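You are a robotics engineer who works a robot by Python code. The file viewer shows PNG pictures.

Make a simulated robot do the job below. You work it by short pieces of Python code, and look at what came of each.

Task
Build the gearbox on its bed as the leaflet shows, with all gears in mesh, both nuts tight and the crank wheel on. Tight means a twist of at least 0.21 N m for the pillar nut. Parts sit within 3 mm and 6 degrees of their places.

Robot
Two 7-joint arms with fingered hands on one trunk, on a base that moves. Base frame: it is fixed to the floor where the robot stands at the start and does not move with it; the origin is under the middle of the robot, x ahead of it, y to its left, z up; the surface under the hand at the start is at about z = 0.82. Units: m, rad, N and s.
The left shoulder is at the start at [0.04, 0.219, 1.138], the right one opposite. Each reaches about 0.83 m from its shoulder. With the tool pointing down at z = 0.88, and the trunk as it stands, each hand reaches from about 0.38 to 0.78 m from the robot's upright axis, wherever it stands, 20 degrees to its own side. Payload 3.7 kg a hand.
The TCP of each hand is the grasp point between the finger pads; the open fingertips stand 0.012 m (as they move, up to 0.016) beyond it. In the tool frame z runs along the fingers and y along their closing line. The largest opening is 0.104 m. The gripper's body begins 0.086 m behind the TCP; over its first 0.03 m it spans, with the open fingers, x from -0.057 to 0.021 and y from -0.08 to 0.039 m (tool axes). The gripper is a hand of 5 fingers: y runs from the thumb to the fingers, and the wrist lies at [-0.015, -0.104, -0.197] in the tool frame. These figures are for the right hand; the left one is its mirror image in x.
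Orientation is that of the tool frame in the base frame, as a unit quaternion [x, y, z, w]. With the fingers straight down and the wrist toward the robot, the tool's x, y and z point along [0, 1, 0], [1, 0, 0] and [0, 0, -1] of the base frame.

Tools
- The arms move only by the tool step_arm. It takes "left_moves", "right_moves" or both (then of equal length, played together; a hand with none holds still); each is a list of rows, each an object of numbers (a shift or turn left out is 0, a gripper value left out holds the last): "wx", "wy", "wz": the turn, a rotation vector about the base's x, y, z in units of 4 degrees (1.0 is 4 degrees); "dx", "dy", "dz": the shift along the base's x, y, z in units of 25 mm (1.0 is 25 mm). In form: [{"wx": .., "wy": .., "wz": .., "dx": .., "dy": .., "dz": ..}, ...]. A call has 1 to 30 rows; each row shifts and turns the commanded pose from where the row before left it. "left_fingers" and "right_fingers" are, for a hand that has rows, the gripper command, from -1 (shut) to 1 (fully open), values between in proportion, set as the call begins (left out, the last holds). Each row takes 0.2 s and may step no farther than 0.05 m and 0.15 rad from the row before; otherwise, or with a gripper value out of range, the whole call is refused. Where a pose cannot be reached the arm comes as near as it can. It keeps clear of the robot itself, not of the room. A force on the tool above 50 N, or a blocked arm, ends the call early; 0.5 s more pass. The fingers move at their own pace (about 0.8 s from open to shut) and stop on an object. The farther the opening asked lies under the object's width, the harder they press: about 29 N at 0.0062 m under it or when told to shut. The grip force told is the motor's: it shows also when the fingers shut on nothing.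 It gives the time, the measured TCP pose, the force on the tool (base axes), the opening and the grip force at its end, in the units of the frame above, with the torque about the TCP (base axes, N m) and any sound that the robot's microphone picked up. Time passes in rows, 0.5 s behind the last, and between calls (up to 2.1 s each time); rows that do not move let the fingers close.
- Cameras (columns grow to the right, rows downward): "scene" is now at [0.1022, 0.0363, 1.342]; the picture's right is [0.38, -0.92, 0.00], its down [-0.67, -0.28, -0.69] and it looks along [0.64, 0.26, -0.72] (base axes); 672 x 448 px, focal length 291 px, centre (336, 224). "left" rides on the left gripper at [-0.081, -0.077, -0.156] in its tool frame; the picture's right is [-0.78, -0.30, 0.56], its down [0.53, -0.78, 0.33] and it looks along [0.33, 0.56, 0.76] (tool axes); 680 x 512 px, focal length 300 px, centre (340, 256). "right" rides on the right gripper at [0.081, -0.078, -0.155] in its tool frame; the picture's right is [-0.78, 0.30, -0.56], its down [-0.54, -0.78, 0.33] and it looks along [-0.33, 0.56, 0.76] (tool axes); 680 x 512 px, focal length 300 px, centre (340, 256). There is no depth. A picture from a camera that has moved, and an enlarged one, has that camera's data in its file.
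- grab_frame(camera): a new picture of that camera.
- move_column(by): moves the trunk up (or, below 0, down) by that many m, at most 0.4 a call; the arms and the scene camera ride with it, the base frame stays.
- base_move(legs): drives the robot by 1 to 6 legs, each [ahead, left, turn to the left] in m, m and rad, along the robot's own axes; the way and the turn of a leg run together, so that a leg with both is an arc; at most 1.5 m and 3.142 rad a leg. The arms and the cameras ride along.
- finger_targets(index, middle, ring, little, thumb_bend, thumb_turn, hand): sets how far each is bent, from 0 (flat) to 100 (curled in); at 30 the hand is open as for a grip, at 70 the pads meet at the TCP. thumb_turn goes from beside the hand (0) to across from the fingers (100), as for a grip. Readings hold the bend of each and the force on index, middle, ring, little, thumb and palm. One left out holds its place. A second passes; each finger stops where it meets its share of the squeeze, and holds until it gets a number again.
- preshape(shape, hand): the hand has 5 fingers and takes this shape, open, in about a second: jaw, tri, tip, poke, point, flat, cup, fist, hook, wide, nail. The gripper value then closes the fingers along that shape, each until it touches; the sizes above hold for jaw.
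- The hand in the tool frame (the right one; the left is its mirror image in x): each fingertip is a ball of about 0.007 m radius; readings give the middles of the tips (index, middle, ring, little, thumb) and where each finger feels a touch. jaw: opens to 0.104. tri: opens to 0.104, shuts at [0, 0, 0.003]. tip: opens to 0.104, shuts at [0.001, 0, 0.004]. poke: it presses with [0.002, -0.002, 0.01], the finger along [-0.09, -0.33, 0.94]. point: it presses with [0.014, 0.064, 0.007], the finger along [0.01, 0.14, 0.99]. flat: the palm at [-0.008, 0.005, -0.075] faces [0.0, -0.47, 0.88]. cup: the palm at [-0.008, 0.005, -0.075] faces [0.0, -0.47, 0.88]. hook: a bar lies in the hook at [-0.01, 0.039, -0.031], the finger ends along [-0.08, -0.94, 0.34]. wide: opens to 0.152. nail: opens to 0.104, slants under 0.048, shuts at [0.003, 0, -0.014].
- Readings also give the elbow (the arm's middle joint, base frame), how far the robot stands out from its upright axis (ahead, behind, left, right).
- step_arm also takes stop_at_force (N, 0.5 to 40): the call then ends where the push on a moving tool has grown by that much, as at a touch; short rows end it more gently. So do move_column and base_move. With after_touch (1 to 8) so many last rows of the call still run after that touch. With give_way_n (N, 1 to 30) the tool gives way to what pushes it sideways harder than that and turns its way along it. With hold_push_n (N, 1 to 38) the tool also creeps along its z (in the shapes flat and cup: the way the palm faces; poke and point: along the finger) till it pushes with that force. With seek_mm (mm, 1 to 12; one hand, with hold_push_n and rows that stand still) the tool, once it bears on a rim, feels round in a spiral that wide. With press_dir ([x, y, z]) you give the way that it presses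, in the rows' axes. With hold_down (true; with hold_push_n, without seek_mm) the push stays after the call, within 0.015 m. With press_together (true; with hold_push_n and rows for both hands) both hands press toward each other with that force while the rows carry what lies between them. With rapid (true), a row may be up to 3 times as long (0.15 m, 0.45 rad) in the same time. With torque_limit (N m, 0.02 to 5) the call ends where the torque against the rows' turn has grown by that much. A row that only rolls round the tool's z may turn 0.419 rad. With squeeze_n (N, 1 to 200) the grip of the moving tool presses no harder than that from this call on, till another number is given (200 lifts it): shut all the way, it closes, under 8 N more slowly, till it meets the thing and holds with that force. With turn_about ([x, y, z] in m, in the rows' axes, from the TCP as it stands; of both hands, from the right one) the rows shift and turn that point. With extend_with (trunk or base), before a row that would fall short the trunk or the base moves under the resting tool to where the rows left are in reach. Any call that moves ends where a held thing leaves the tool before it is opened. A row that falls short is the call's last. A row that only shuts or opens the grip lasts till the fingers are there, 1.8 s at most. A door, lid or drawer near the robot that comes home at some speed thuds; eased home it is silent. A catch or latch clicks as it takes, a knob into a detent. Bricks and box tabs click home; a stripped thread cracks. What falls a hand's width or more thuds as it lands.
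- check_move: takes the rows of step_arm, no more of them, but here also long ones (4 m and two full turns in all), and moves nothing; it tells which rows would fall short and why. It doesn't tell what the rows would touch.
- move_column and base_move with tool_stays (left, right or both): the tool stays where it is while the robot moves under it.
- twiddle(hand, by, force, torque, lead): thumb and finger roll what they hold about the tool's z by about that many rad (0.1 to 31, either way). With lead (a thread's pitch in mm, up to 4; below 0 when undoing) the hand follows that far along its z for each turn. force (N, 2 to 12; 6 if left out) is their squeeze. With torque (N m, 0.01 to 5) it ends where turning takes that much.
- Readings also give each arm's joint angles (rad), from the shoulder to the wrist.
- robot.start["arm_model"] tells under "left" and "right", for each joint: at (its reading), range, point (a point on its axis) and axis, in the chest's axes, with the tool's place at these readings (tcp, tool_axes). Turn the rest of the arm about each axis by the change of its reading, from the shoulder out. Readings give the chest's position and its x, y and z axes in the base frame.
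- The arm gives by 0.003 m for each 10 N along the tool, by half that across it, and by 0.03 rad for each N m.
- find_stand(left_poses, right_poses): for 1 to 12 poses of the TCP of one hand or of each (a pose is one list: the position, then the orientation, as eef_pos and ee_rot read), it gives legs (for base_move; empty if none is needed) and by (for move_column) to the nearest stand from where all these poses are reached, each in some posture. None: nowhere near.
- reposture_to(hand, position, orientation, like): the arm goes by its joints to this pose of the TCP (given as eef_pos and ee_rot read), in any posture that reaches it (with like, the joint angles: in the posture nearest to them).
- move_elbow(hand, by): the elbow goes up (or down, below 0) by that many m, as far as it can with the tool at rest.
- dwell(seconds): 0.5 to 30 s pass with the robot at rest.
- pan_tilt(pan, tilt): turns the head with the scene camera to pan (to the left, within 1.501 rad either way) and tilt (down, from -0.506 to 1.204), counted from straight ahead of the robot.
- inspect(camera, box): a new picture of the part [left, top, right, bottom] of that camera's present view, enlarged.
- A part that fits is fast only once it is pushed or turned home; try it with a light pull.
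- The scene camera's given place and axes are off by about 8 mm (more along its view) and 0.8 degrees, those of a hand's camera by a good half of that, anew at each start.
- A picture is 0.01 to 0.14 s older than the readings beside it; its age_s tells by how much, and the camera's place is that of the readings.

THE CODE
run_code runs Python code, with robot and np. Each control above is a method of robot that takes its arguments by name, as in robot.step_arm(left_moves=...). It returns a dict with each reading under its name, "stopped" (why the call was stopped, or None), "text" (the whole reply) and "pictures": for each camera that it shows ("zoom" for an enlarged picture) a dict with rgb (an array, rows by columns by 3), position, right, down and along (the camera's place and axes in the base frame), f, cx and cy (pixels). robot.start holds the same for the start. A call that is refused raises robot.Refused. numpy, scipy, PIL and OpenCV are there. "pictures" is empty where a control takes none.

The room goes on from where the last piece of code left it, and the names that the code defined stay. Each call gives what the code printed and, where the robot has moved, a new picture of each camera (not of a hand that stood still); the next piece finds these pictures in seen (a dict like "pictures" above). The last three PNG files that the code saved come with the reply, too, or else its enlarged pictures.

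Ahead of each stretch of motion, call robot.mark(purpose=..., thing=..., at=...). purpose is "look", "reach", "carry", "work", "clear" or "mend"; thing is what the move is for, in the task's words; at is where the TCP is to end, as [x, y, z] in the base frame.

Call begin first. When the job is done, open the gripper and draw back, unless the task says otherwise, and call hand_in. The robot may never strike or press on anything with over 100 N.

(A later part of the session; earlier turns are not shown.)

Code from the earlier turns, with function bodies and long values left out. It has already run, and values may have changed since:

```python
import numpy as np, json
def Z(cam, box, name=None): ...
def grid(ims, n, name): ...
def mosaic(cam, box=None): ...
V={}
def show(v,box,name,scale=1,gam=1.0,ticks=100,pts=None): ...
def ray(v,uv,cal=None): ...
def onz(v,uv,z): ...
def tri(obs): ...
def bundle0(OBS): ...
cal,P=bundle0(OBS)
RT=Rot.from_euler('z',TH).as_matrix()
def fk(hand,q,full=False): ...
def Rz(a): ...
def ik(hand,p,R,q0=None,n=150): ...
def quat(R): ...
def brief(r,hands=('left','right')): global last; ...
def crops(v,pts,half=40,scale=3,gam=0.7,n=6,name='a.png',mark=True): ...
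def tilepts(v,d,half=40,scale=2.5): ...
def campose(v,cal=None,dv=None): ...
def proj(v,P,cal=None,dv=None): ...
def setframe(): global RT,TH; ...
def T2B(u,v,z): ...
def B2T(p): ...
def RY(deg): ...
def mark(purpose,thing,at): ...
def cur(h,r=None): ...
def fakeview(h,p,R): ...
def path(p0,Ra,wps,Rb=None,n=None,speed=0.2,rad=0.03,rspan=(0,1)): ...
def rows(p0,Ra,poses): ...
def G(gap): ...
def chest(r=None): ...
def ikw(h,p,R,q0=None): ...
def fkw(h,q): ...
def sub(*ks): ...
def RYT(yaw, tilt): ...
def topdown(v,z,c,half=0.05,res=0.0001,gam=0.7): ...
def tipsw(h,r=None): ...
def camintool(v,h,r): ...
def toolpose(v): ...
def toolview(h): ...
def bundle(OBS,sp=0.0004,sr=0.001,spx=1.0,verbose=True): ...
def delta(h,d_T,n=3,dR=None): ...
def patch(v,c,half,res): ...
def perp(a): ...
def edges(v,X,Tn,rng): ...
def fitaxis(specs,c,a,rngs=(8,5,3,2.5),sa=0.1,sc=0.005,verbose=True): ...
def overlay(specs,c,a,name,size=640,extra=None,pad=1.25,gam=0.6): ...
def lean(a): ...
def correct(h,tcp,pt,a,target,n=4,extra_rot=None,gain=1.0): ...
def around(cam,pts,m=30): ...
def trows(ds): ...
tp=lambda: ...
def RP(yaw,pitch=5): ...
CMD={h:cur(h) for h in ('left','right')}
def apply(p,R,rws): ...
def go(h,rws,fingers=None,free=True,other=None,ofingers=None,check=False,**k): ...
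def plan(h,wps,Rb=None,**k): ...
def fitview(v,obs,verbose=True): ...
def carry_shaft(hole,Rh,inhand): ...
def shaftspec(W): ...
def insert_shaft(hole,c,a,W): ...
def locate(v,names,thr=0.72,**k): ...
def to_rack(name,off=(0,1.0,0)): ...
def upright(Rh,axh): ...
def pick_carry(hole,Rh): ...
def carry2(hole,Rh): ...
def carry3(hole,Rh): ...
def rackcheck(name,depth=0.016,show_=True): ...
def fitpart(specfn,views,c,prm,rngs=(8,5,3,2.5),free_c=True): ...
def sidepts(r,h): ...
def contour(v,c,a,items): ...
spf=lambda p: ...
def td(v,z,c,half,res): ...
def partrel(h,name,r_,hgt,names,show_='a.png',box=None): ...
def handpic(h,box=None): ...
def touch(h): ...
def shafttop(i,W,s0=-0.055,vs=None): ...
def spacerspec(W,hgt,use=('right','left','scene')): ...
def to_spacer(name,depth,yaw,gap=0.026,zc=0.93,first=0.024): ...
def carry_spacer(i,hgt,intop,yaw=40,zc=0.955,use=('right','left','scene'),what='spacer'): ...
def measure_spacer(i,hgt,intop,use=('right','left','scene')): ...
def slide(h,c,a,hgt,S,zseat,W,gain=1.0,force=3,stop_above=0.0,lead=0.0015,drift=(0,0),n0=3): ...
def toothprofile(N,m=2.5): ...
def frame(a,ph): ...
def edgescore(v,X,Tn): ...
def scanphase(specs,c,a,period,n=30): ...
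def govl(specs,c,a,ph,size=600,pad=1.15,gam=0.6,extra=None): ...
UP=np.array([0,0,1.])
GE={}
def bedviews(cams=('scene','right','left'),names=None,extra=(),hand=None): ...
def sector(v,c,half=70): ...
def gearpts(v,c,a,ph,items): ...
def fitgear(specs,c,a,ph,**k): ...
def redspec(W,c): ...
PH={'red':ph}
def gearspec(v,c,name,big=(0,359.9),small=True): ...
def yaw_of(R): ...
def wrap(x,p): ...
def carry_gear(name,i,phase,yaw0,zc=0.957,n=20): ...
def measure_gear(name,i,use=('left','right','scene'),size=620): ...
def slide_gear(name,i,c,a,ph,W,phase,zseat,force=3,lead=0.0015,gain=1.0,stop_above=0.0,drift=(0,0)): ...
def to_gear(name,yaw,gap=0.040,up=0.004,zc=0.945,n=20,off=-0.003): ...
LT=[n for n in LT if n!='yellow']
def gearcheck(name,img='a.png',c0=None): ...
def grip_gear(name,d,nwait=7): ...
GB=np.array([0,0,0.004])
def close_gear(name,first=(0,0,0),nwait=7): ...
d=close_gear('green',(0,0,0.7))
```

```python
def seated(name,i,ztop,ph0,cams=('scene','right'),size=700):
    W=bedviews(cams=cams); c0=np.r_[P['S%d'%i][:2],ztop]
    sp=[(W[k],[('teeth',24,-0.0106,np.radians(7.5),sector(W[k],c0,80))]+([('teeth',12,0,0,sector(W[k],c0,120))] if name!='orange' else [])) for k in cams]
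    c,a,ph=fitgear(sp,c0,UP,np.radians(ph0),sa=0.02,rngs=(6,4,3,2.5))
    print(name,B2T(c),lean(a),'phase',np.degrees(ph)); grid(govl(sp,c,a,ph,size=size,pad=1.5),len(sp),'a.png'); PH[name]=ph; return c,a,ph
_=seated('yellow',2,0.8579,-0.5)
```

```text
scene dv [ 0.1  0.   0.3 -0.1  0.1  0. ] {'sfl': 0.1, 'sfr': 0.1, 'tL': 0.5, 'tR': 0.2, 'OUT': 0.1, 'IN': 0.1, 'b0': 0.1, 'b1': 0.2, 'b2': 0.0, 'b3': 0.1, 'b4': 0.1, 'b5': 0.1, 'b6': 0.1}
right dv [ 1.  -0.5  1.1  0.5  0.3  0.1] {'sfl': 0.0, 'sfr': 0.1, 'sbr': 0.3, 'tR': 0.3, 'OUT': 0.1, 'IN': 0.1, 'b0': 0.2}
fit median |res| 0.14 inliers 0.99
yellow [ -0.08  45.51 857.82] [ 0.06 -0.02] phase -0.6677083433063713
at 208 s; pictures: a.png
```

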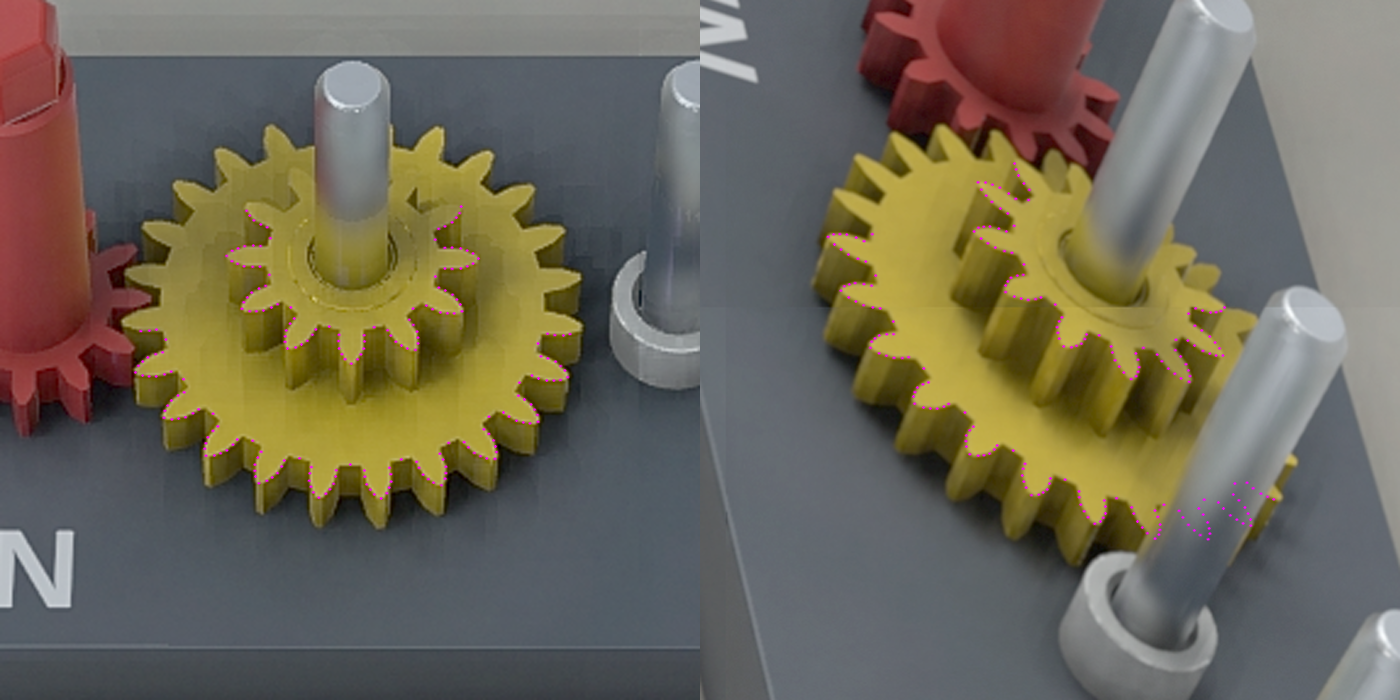

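```python
LT=[n for n in LT if n!='green']
want=-np.degrees(PH['yellow'])/2
carry_gear('green',3,want,-40)
c,a,ph,W=measure_gear('green',3); print('want',want)
```

```text
yaw -42.12635780832086 hover [  1.19  -0.49 928.34]
t 212.5 stopped: None
  left [0.461  0.2339 0.9267] [ 0.848  0.53  -0.001  0.001] F [0.7, -0.3, -0.6] T [-0.03, 0.01, 0.0] gap 0.0257 gf 6.9 ff [3.2, 3.9, 0.0, 0.0, 7.1, 0.0]
   ['left_touch: [[-0.0067, 0.015, 0.0046], [0.0084, 0.013, 0.0039], -, -, [-0.0001, -0.0182, 0.003]]', "left joints allow a turn about the tool's z of: [3.316, -2.443]"]
   meas-cmd [-0.6 -0.4 -1.6] [-2.  1.  1.]
   tips [ -8.8  19.8   3.6   9.4  16.4   3.9  -0.3 -22.9   2.8] bend [60.0, 63.0, 100.0, 100.0, 59.0, 100.0]
scene dv [ 0.1  0.1  0.3 -0.   0.1 -0. ] {'sfl': 0.1, 'sfr': 0.1, 'tL': 0.4, 'tR': 0.3, 'OUT': 0.1, 'IN': 0.0, 'b5': 0.0, 'b6': 0.0}
right dv [ 0.7 -0.1  0.9  0.5  0.4  0.3] {'sfl': 0.2, 'sfr': 0.0, 'sbr': 0.4, 'tR': 0.3, 'OUT': 0.2, 'IN': 0.2}
left dv [ 0.3  0.1 -1.9  0.4 -1.3  0. ] {'sbr': 1.5, 'tR': 0.2, 'OUT': 0.4, 'IN': 0.3, 'b3': 1.1, 'b5': 0.8, 'b6': 0.5}
fit median |res| 0.44 inliers 0.85
top [ -1.83  -0.07 923.29] bottom [ -1.61   0.29 903.29] lean [-0.64 -1.03] phase 1.1039745897813804 shaft [  0.16   0.04 897.92] inhand [-0.8586 -1.5043  2.6524] yaw -42.13641416191021
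want 0.33385417165318565
at 212 s; pictures: scene, left, a.png
```

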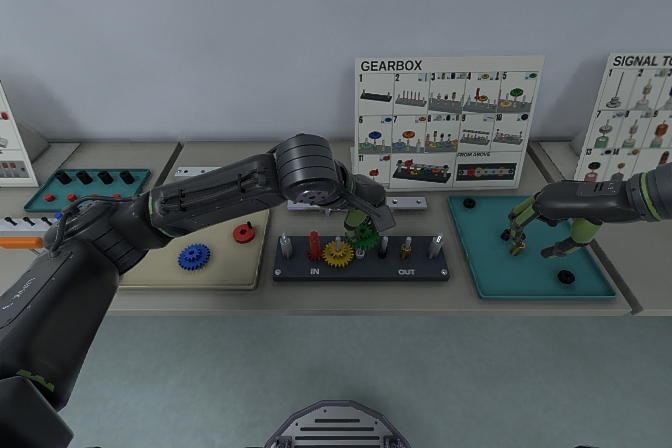

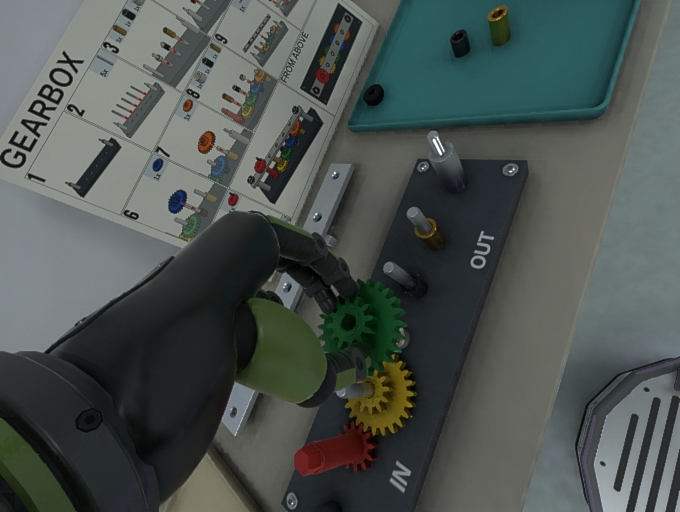

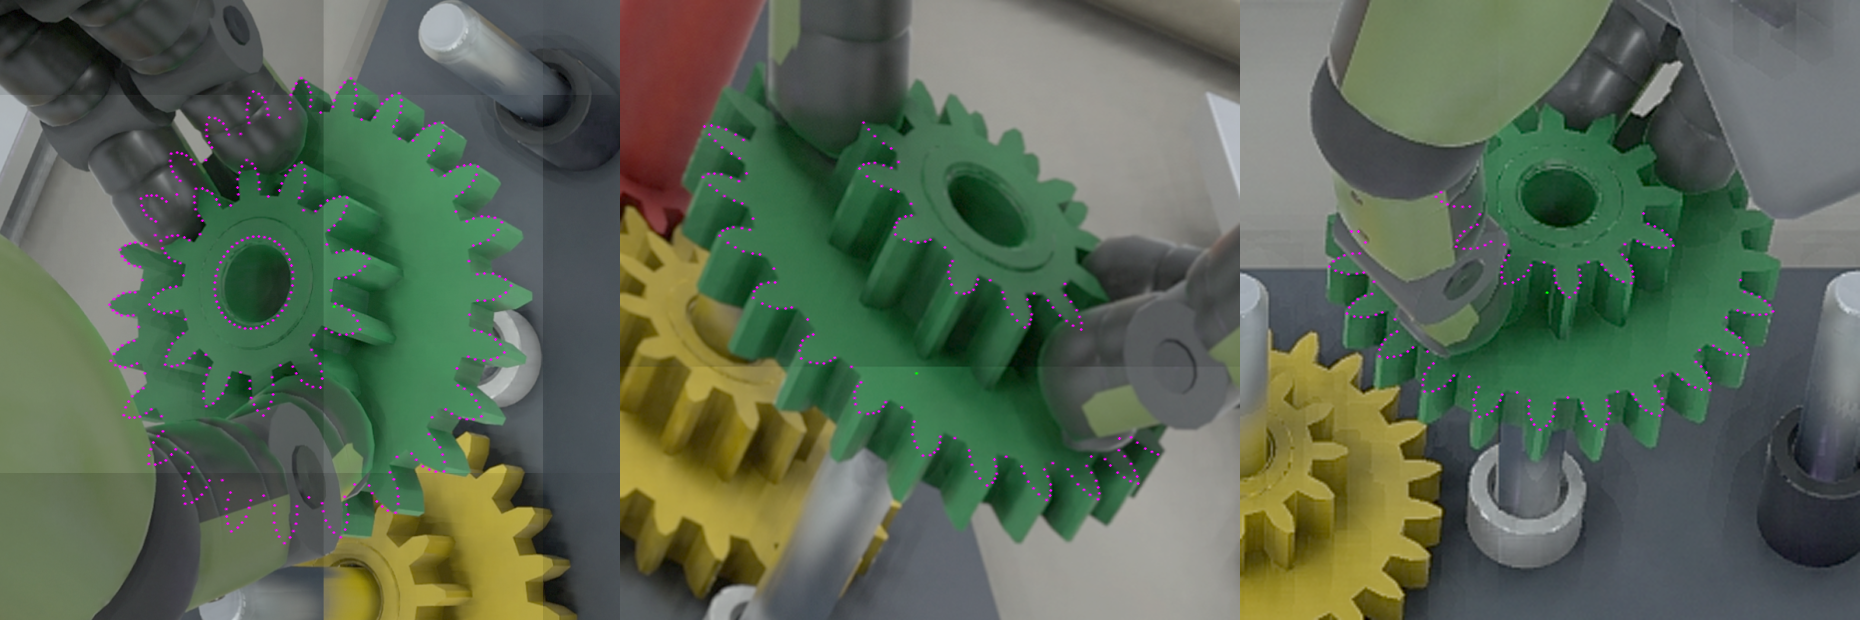

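```python
r=slide_gear('green',3,c,a,ph,W,want,0.8479,gain=0.5)
c,a,ph,W=measure_gear('green',3)
```

```text
turn -0.7701204181281947
t 216.2 stopped: None
  left [0.4615 0.2353 0.8727] [ 0.853  0.522 -0.002  0.004] F [0.4, 0.6, -1.2] T [-0.01, -0.04, -0.01] gap 0.0256 gf 7.3 ff [3.0, 3.8, 0.0, 0.0, 7.3, 0.0]
   ['left_touch: [[-0.0062, 0.015, 0.0039], [0.008, 0.0127, 0.004], -, -, [0.0006, -0.0182, 0.0028]]', "left joints allow a turn about the tool's z of: [3.316, -2.443]"]
   meas-cmd [-1.4  1.   0.4] [ 1. -5. -5.]
   tips [ -8.8  19.8   3.6   9.4  16.4   3.9  -0.1 -23.2   2.9] bend [60.0, 63.0, 100.0, 100.0, 58.0, 100.0]
[  1.48   0.29 872.7 ]
scene dv [ 0.1 -0.   0.3 -0.   0.1 -0. ] {'sfl': 0.1, 'sfr': 0.1, 'tL': 0.5, 'tR': 0.2, 'OUT': 0.1, 'IN': 0.1, 'b4': 0.3, 'b5': 0.0, 'b6': 0.0}
right dv [ 0.7 -0.2  1.   0.5  0.4  0.2] {'sfl': 0.2, 'sfr': 0.2, 'sbr': 0.3, 'tR': 0.1, 'OUT': 0.3, 'IN': 0.1}
left dv [ 1.1 -1.2 -0.3 -0.  -1.6 -0.3] {'sbr': 1.5, 'tR': 0.4, 'OUT': 1.2, 'b5': 1.2, 'b6': 0.5}
fit median |res| 0.41 inliers 0.86
top [  0.54   0.41 868.89] bottom [  0.57   0.5  848.89] lean [-0.1  -0.27] phase -0.7667873090850585 shaft [  0.16   0.04 897.92] inhand [-0.4842 -1.5313  2.9107] yaw -43.147630999060276
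at 216 s; pictures: scene, left, a.png
```

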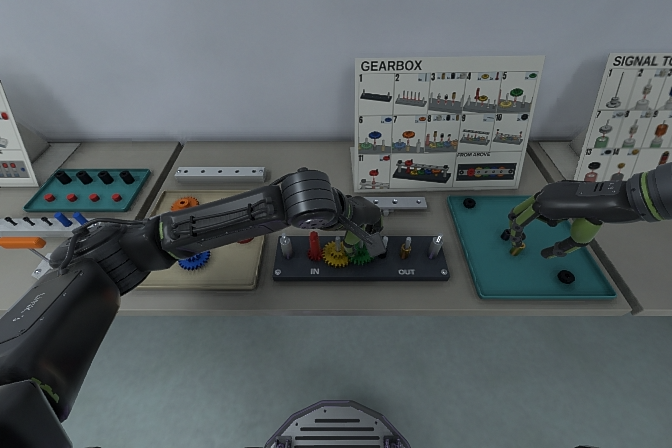

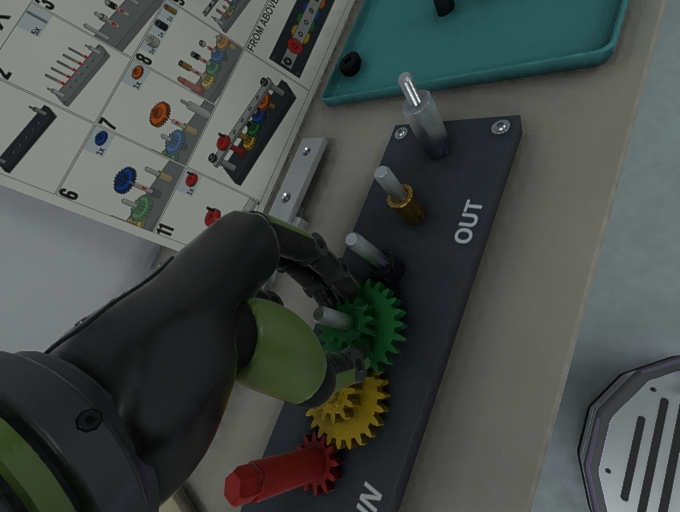

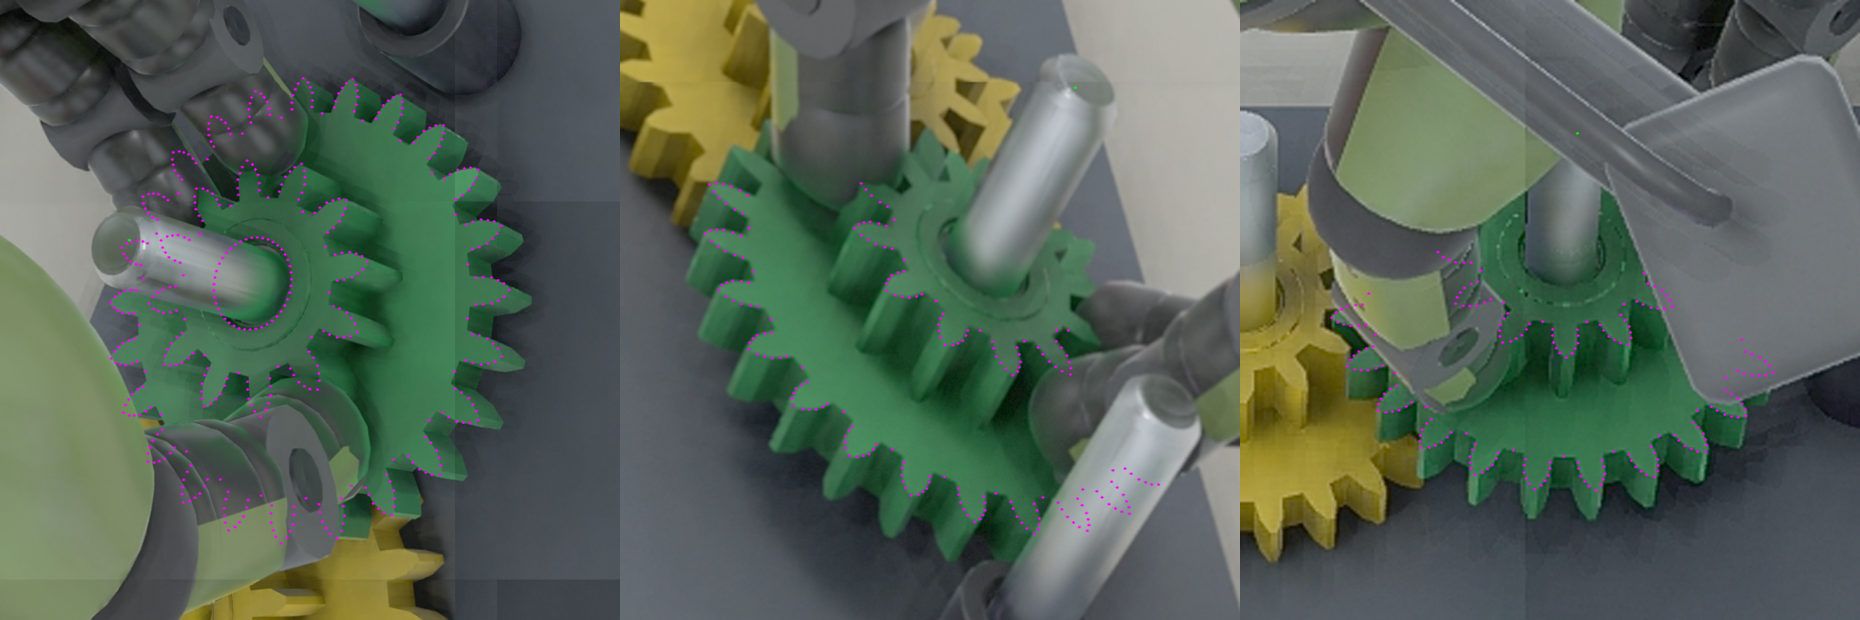

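```python
def to_gear(name,yaw,gap=0.040,up=0.003,zc=0.945,n=20,off=-0.001,down=0.0):
    t,R=CMD['left']; Rg=RY(yaw); top=GE[name][0][0]; tg=top-Rg@GB
    mark('reach',name.lower()+' gear',tg)
    t0=t-[0,0,down]; t1=t0+R[:,1]*off*np.array([1,1,0])
    p1=[(t0,R),(t0+(t1-t0)*0.6,R),(t1+[0,0,0.003],R)]
    p2=path(p1[-1][0],R,[np.r_[t1[:2],zc],np.r_[tg[:2],zc],tg+[0,0,up]],Rg,n=n,rad=0.025,rspan=(0.2,0.85))
    r=go('left',rows(t,R,p1+p2),fingers=G(gap),check=True); touch('left')
to_gear('Blue',-56.6,down=0.0008)
d=gearcheck('Blue')
```

```text
t 222.3 stopped: None
  left [0.3644 0.57   0.848 ] [0.909 0.417 0.001 0.002] F [0.2, -0.1, -0.7] T [0.07, 0.0, -0.04] gap 0.0398 gf 0.0 ff [0.0, 0.0, 0.0, 0.0, 0.0, 0.0]
   ["left joints allow a turn about the tool's z of: [2.793, -2.967]"]
   meas-cmd [-2.8 -0.6 -0.4] [-4. -3. -4.]
   tips [ -8.6  26.6   3.5   7.7  27.5   3.5   0.7 -28.4   2.8] bend [55.0, 54.0, 95.0, 96.0, 55.0, 100.0]
fit median |res| 0.43 inliers 0.86
[  4.04 349.88 840.67] was [  3.76 349.4  841.4 ] phase 15.8545880757153 corr [ 1.8771  0.2345 -2.7244] tcp [  2.15 349.65 847.39] rel [1.6913 0.8221 6.7321] yaw -56.82548945410698
at 222 s; pictures: scene, left, a.png
```

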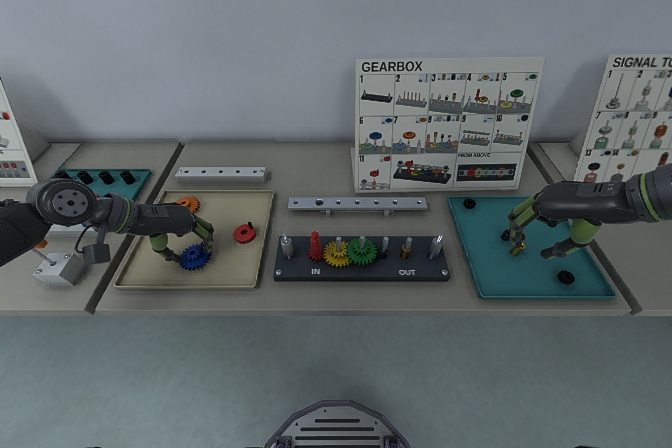

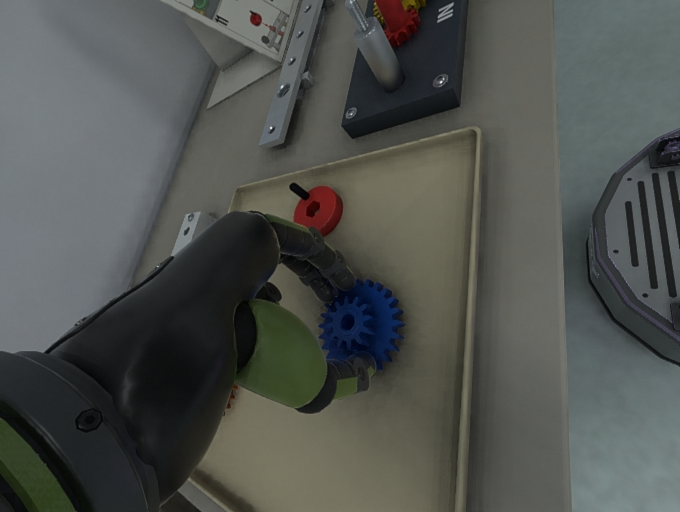

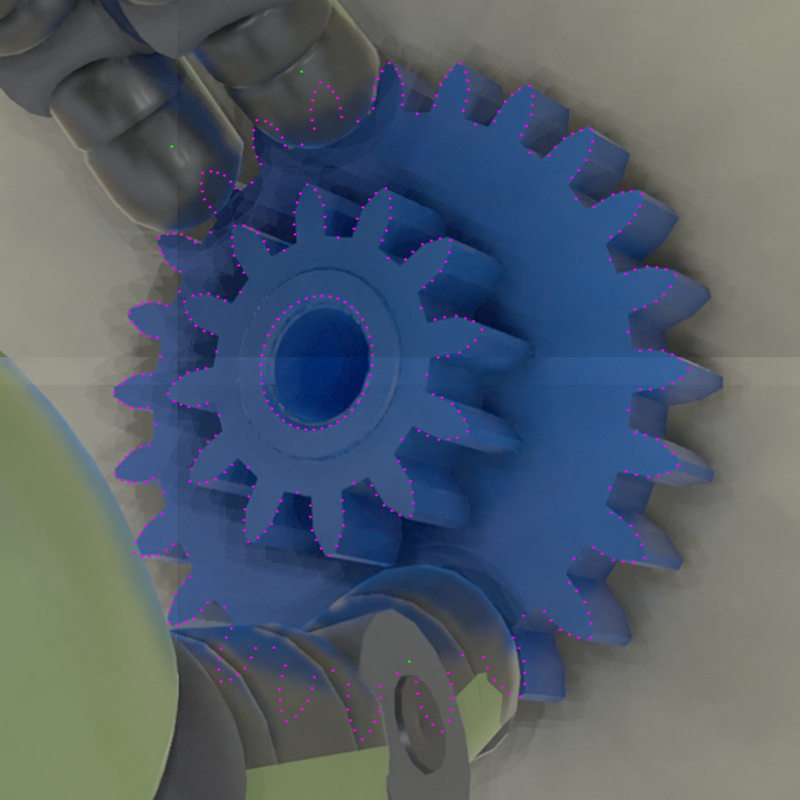

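```python
def grip_gear(name,d,nwait=7):
    t,R=CMD['left']; mark('reach',name.lower()+' gear',t+RT@d/1000)
    r=go('left',trows([tuple(d*0.6),tuple(d*0.4)]),free=False,stop_at_force=3); touch('left')
    return close_gear(name,(0,0,0.7 if r['stopped'] else 0),nwait)
d=grip_gear('Blue',d)
import shutil; shutil.copy('a.png','b.png')
_=seated('green',3,0.8679,-0.5)
```

```text
t 223.0 stopped: None
  left [0.3682 0.5702 0.8466] [0.909 0.417 0.001 0.002] F [-0.4, -0.1, -0.2] T [-0.01, -0.02, -0.03] gap 0.0398 gf 0.0 ff [0.0, 0.1, 0.0, 0.0, 0.0, 0.0]
   ["left joints allow a turn about the tool's z of: [2.793, -2.967]"]
   meas-cmd [ 0.2 -1.5  1.1] [-2. -2. -2.]
   tips [ -8.6  26.6   3.5   7.7  27.5   3.5   0.7 -28.4   2.8] bend [55.0, 54.0, 95.0, 96.0, 55.0, 100.0]
t 225.5 stopped: None
  left [0.368  0.5702 0.8465] [0.909 0.417 0.001 0.002] F [0.0, 0.0, -0.3] T [0.01, 0.0, -0.03] gap 0.0254 gf 7.2 ff [4.0, 3.0, 0.0, 0.1, 7.1, 0.1]
   ['left_mean force: [-0.12, 0.05, 0.11]', 'left_touch: [[-0.0072, 0.0149, 0.0036], [0.0065, 0.0148, 0.0041], -, -, [0.0002, -0.0179, 0.0035]]', 'right_mean force: [-0.14, 0.13, 0.18]', "left joints allow a turn about the tool's z of: [2.793, -2.967]"]
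   meas-cmd [-0.  -1.4  1. ] [-2. -2. -2.]
   tips [ -9.2  19.8   4.2   8.1  18.3   3.8  -0.1 -22.3   3.1] bend [60.0, 62.0, 100.0, 100.0, 59.0, 100.0]
fit median |res| 0.43 inliers 0.83
[  4.25 351.31 840.86] was [  3.76 349.4  841.4 ] phase 14.965962163093018 corr [-0.4852  0.4573  0.1943] tcp [  4.72 350.86 844.67] rel [-0.1555 -0.6477  3.8035] yaw -56.8194687634485
scene dv [ 0.1  0.   0.3 -0.1  0.1  0. ] {'sfl': 0.1, 'sfr': 0.1, 'tL': 0.6, 'tR': 0.1, 'OUT': 0.1, 'IN': 0.1, 'b0': 0.1, 'b1': 0.2, 'b2': 0.0, 'b3': 0.1, 'b4': 0.1, 'b5': 0.1, 'b6': 0.1}
right dv [-0.5  0.  -0.6  0.3 -1.1 -0.7] {'sfl': 0.0, 'sfr': 0.0, 'sbr': 0.1, 'tR': 0.2, 'OUT': 0.0, 'IN': 0.1, 'b0': 0.1}
fit median |res| 0.15 inliers 0.97
green [  0.74  -0.14 867.83] [ 0.08 -0.04] phase -1.1350351421242009
at 226 s; pictures: scene, left, b.png, a.png
```

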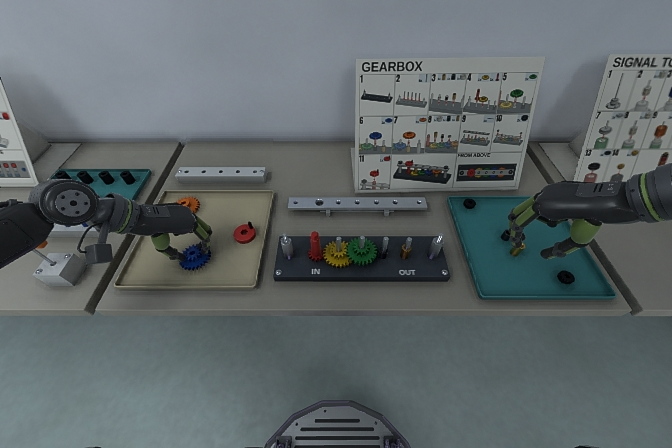

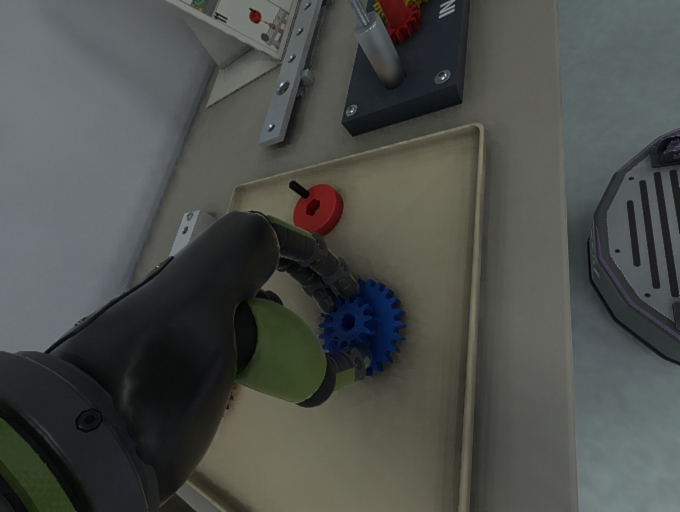

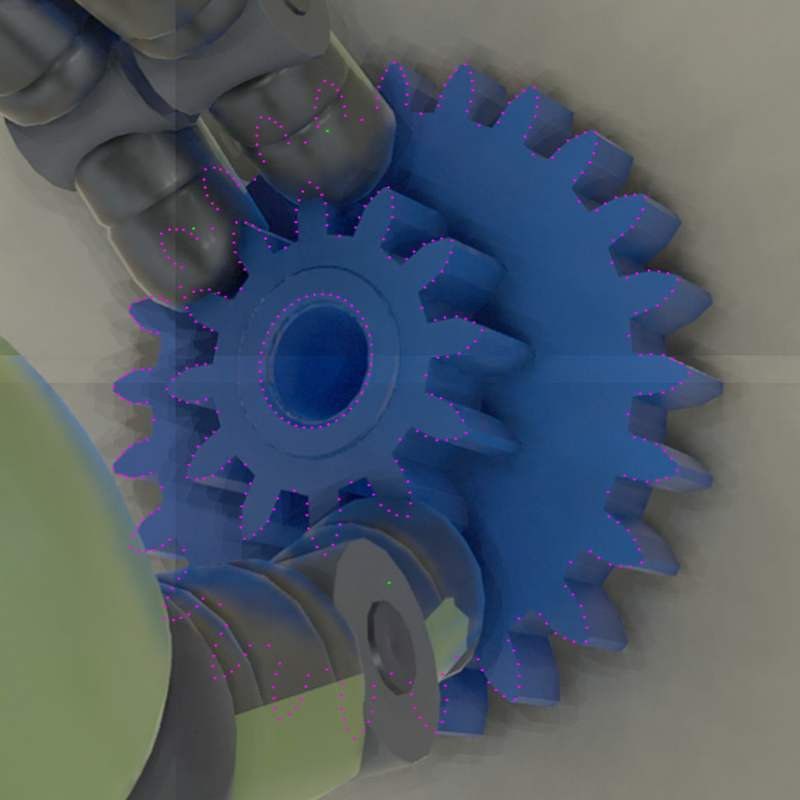

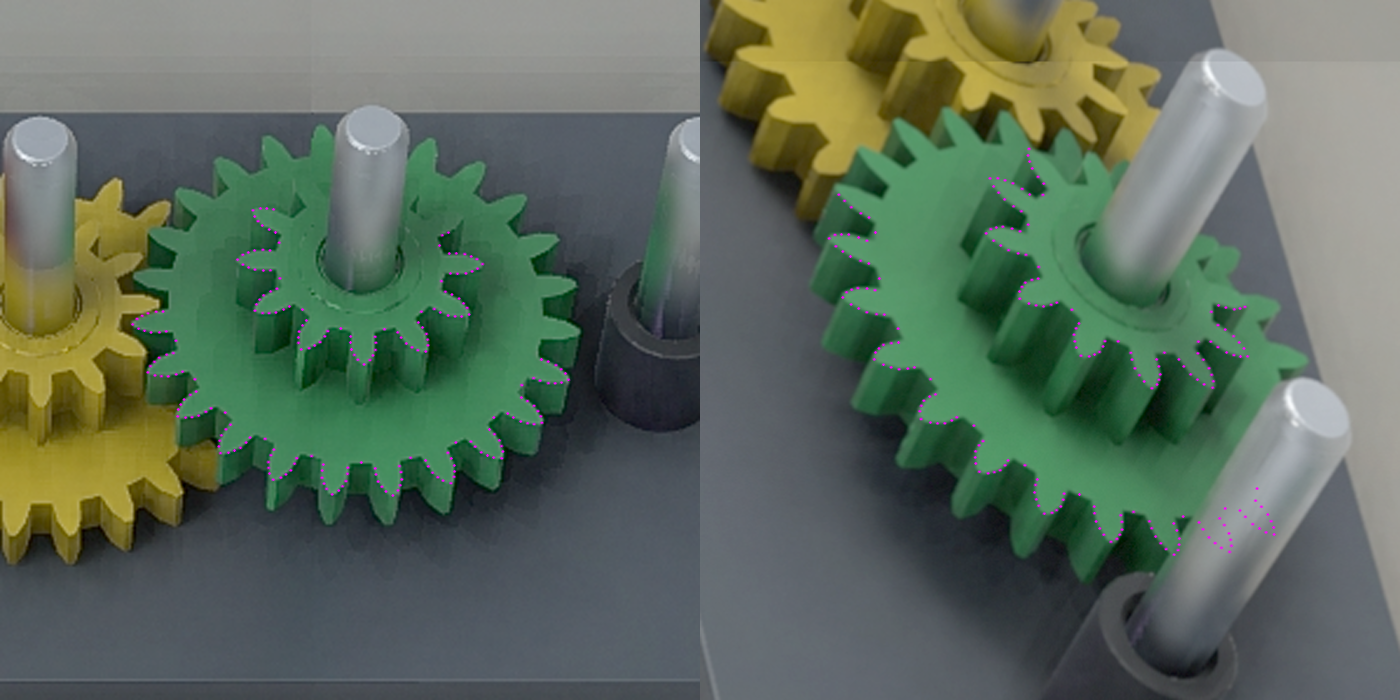

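```python
LT=[n for n in LT if n!='Blue']
want=-np.degrees(PH['green'])/2
carry_gear('Blue',4,want,-43)
c,a,ph,W=measure_gear('Blue',4); print('want',want)
```

```text
yaw -41.217913355479425 hover [  0.64 -46.04 928.83]
t 230.6 stopped: None
  left [0.4743 0.1907 0.9288] [ 0.845  0.535  0.    -0.001] F [0.1, -0.1, -0.2] T [0.01, -0.02, -0.01] gap 0.0247 gf 7.0 ff [4.3, 3.1, 0.0, 0.0, 7.3, 0.1]
   ['left_touch: [[-0.0074, 0.0152, 0.0033], [0.0084, 0.0142, 0.0048], -, -, [0.0006, -0.0177, 0.003]]', "left joints allow a turn about the tool's z of: [2.618, -2.269]"]
   meas-cmd [ 0.8 -0.1 -0. ] [ 2.  1. -4.]
   tips [ -9.4  20.    4.7   8.1  18.3   3.8  -0.1 -22.3   3.1] bend [59.0, 62.0, 100.0, 100.0, 59.0, 100.0]
scene dv [ 0.1 -0.   0.5 -0.   0.1 -0. ] {'sfl': 0.1, 'sfr': 0.2, 'tL': 0.6, 'tR': 0.9, 'OUT': 0.2, 'IN': 0.1, 'b1': 0.9, 'b2': 0.2, 'b6': 0.2}
right dv [ 0.8  0.7  0.2 -0.1 -0.3 -0. ] {'sfl': 0.3, 'sfr': 0.1, 'sbr': 0.3, 'tR': 0.2, 'OUT': 0.2, 'IN': 0.3, 'b0': 0.1}
left dv [ 0.3  0.2 -0.6  0.5 -0.7 -0.8] {'sfr': 0.4, 'tR': 0.5, 'OUT': 0.7, 'b1': 0.3, 'b4': 1.6, 'b6': 0.7}
fit median |res| 0.43 inliers 0.84
top [  1.1  -45.89 925.03] bottom [  1.05 -45.22 905.04] lean [ 0.16 -1.91] phase 30.533345397329132 shaft [  0.05 -45.73 898.03] inhand [-0.2053 -0.9609  3.7739] yaw -41.35783051168681
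want 0.5675175710621004
at 231 s; pictures: scene, left, a.png
```

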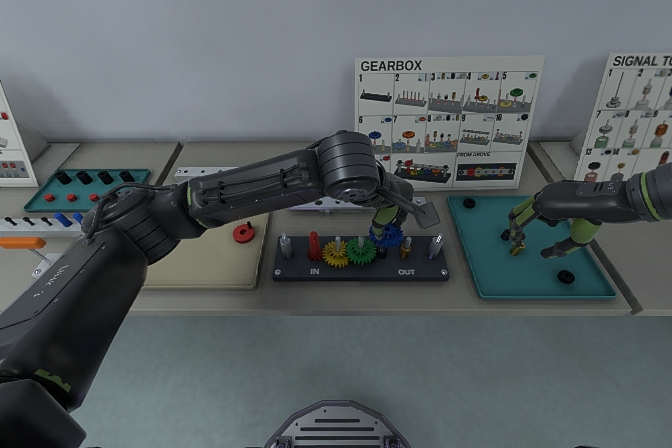

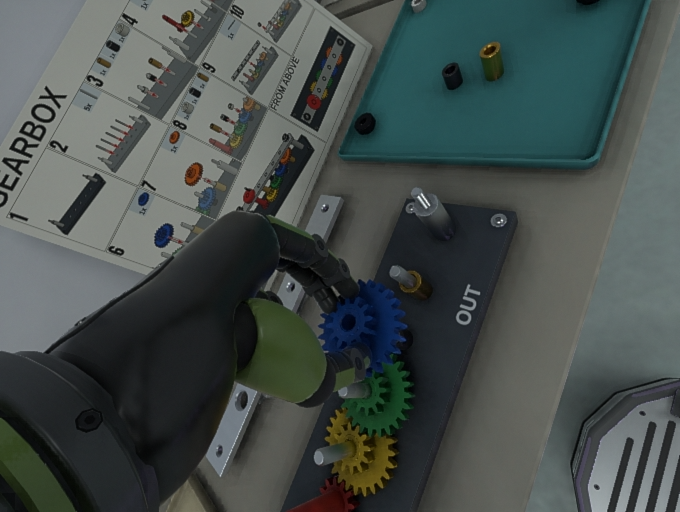

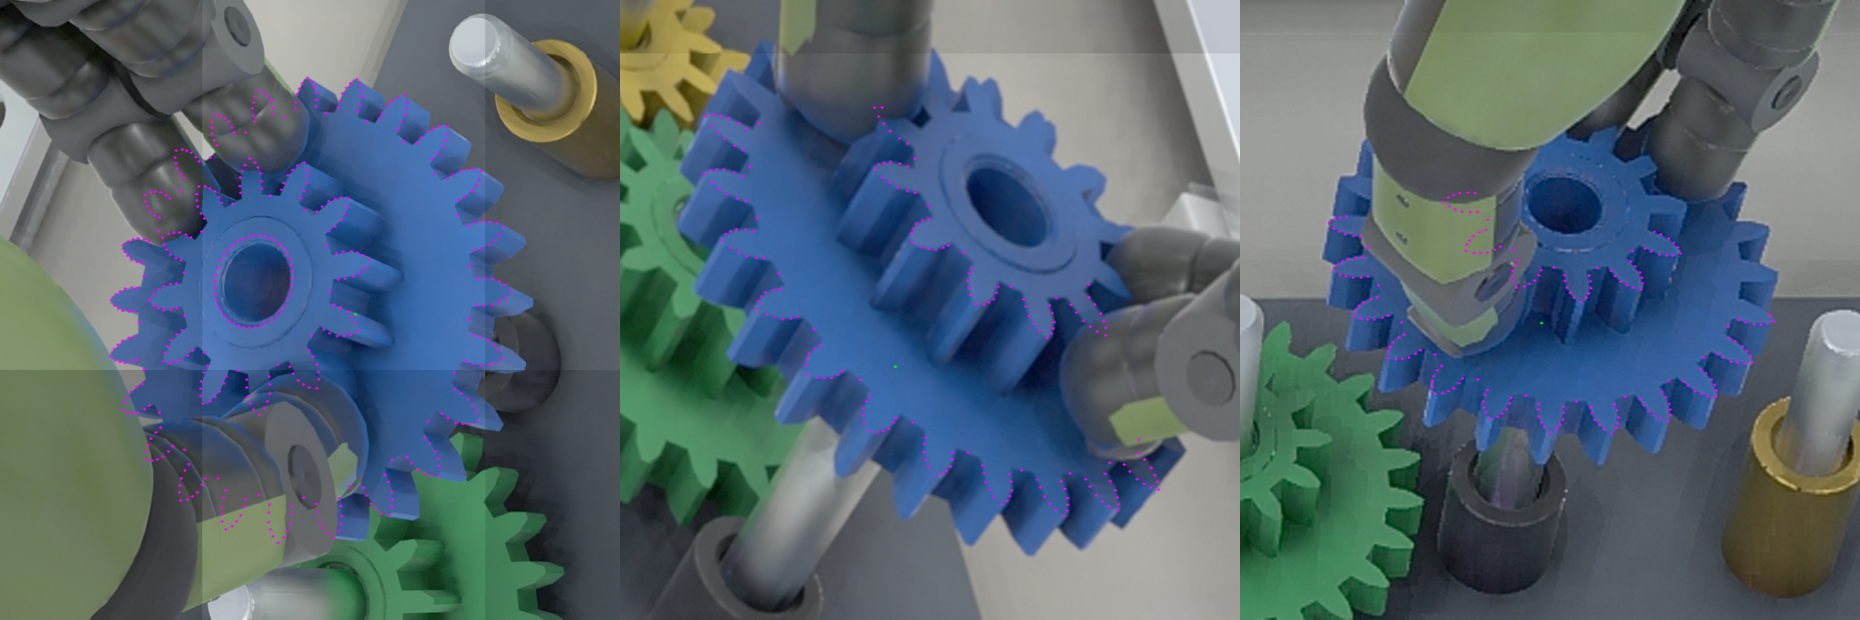

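```python
r=slide_gear('Blue',4,c,a,ph,W,want,0.8579,gain=0.5)
c,a,ph,W=measure_gear('Blue',4)
```

```text
turn 0.03417217373296921
t 233.9 stopped: None
  left [0.4736 0.1897 0.8815] [ 0.845  0.535 -0.003  0.005] F [0.0, 0.5, 0.9] T [-0.02, -0.04, 0.0] gap 0.0247 gf 7.0 ff [4.3, 3.5, 0.0, 0.0, 7.5, 0.1]
   ['left_touch: [[-0.007, 0.0149, 0.0039], [0.0066, 0.0136, 0.004], -, -, [-0.0006, -0.0175, 0.0028]]', "left joints allow a turn about the tool's z of: [2.618, -2.269]"]
   meas-cmd [ 0.5 -0.7 -0.2] [ 5.  4. -3.]
   tips [ -9.4  20.    4.7   8.1  18.3   3.8  -0.1 -22.3   3.1] bend [59.0, 62.0, 100.0, 100.0, 59.0, 100.0]
[  0.46 -46.88 881.5 ]
scene dv [0.2 0.  0.2 0.  0.1 0. ] {'sfl': 0.2, 'sfr': 0.1, 'tL': 0.4, 'tR': 0.5, 'OUT': 0.1, 'IN': 0.1, 'b6': 0.2}
right dv [ 0.8  0.7  0.2 -0.1 -0.3  0. ] {'sfl': 0.2, 'sfr': 0.1, 'sbr': 0.4, 'tR': 0.1, 'OUT': 0.2, 'IN': 0.1}
left dv [ 0.9 -0.   0.  -0.2 -0.9  1. ] {'tR': 1.9, 'OUT': 1.0, 'b6': 0.4}
fit median |res| 0.43 inliers 0.84
top [ -1.22 -46.85 878.03] bottom [ -1.24 -46.58 858.04] lean [ 0.05 -0.76] phase 30.51143596270053 shaft [  0.05 -45.73 898.03] inhand [-0.1134 -0.9407  3.6985] yaw -41.409789063908306
at 234 s; pictures: scene, left, a.png
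```

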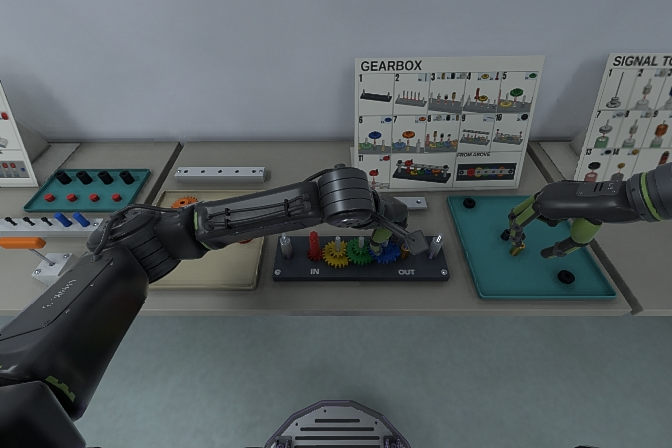

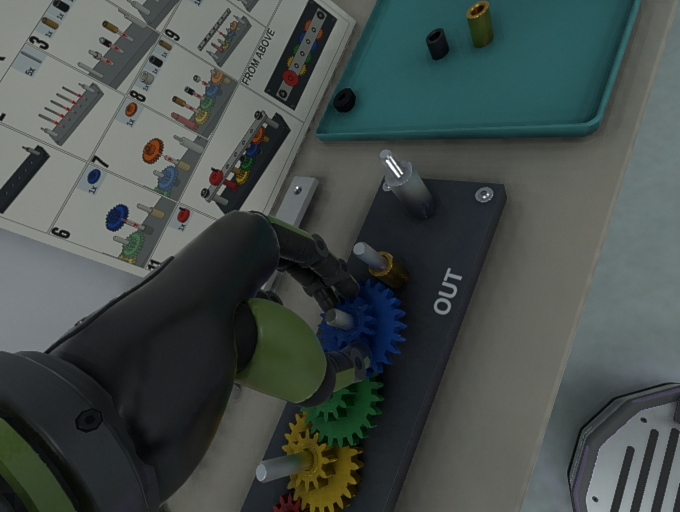

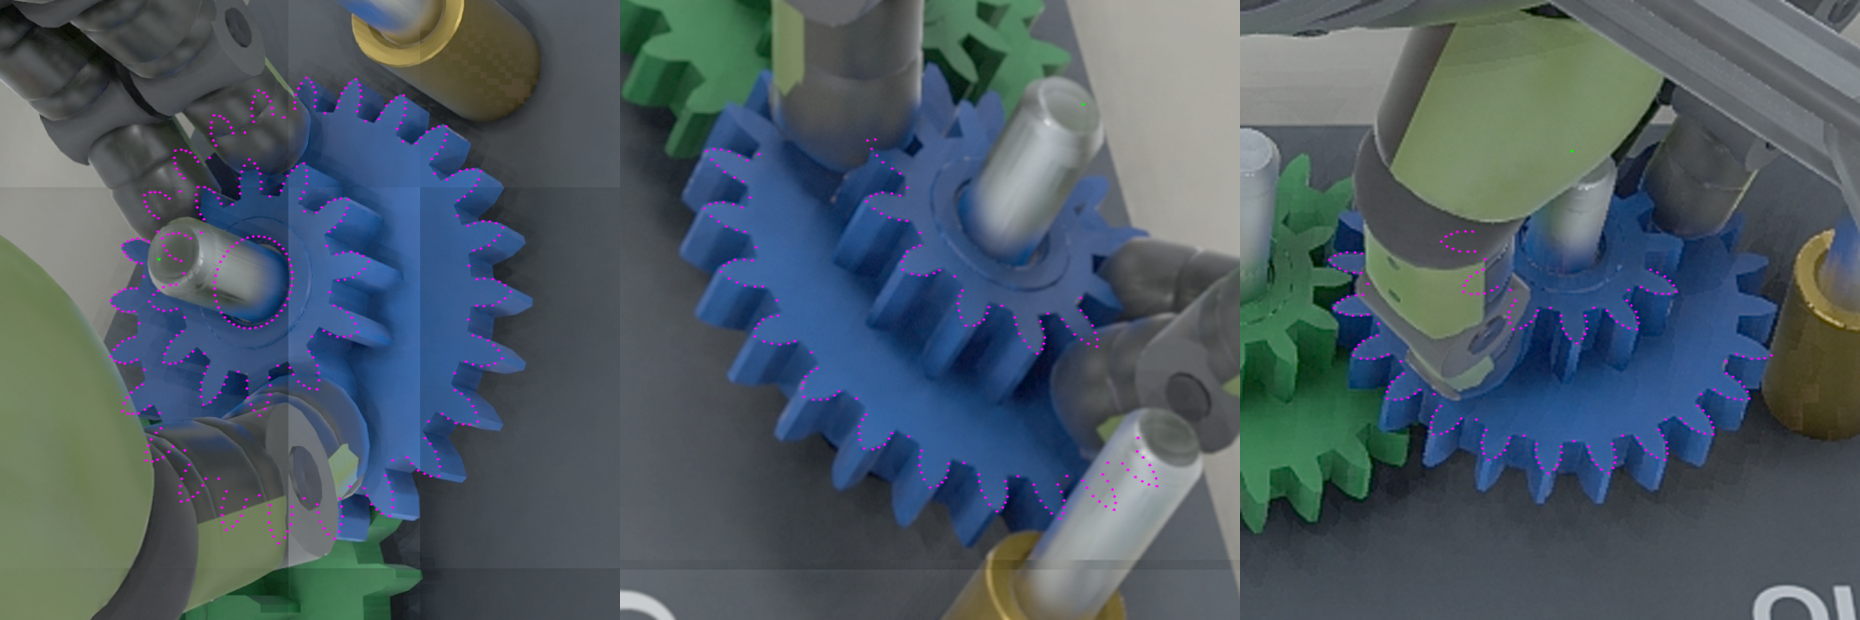

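```python
print(V.keys()); print({k:(type(x),len(x)) for k,x in GE.items()}); print(B2T(P['orange']))
for k,v in V.items():
    try:
        uv=proj(v,P['orange']); 
        if 0<uv[0]<v['rgb'].shape[1] and 0<uv[1]<v['rgb'].shape[0] and v['rgb'][int(uv[1]),int(uv[0])].sum()>0: print(k,v['cam'],uv,v['rgb'][int(uv[1]),int(uv[0])+25],np.linalg.norm(campose(v)[1]-P['orange']))
    except Exception as e: print(k,e)
```

```text
dict_keys(['s0', 'l0', 'r0', 's1', 'l1', 'r1', 'l2', 'l3', 'l4', 'l5', 's2', 'r2', 'l6', 's3', 'l6b', 'l7', 'l8', 'l9', 's4', 's5', 'r3', 'l10', 'l11', 'r4', 'l12', 'l13', 's6'])
{'yellow': (<class 'list'>, 2), 'Blue': (<class 'list'>, 2), 'green': (<class 'list'>, 2)}
[146.69 416.42 842.14]
s0 scene [1030.015  1142.1689] [150  80  32] 0.9071614000396767
l0 left [1679.9592 1912.3508] [56 73 39] 0.5680241743880351
s1 scene [1100.9592 1208.3406] [146  78  30] 0.7851073675021311
l1 left [2413.8191 1088.3553] [154  81  30] 0.5199734540336416
r1 right [100.6704 564.6044] [79 29  3] 0.555745740111521
l2 left [3020.1015 2594.2794] [27  8  1] 0.31137038661225636
l5 left [2036.4477 2706.8144] [31  2  0] 0.3443044985583089
s2 scene [1094.558 1208.2  ] [146  79  34] 0.7851734559273703
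l12 left [1458.9002 2507.5684] [153  80  31] 0.44269982522595536
l13 left [1457.487  2503.4062] [138  72  28] 0.4419744278272242
s6 scene [1094.558 1208.2  ] [146  79  34] 0.7851734559273703
at 234 s; pictures: none, as the robot has not moved
```

```python
RHUB=0.010
c0=P['orange'].copy(); c0[2]=0.8416
vs=[V[k] for k in ('s6','l1','l2','l13')]
sp=[(v,[('teeth',24,-0.0106,np.radians(7.5),sector(v,c0,110))]) for v in vs]
ph0=scanphase(sp,c0,UP,np.radians(15))
c_,a_,ph_=fitgear(sp,c0,UP,ph0,sa=0.002,rngs=(6,4,3,2.5)); print(B2T(c_),np.degrees(ph_))
sp2=[(v,it+[('ring',RHUB,0,'all'),('ring',.0062,0.0004,'all')]) for v,it in sp]
grid(govl(sp2,c_,a_,ph_,size=600,pad=1.3),2,'a.png')
GE['orange']=[(c_,ph_)]
```

```text
fit median |res| 0.16 inliers 0.99
[146.9  416.39 841.91] 11.047306368834775
at 234 s; pictures: a.png
```

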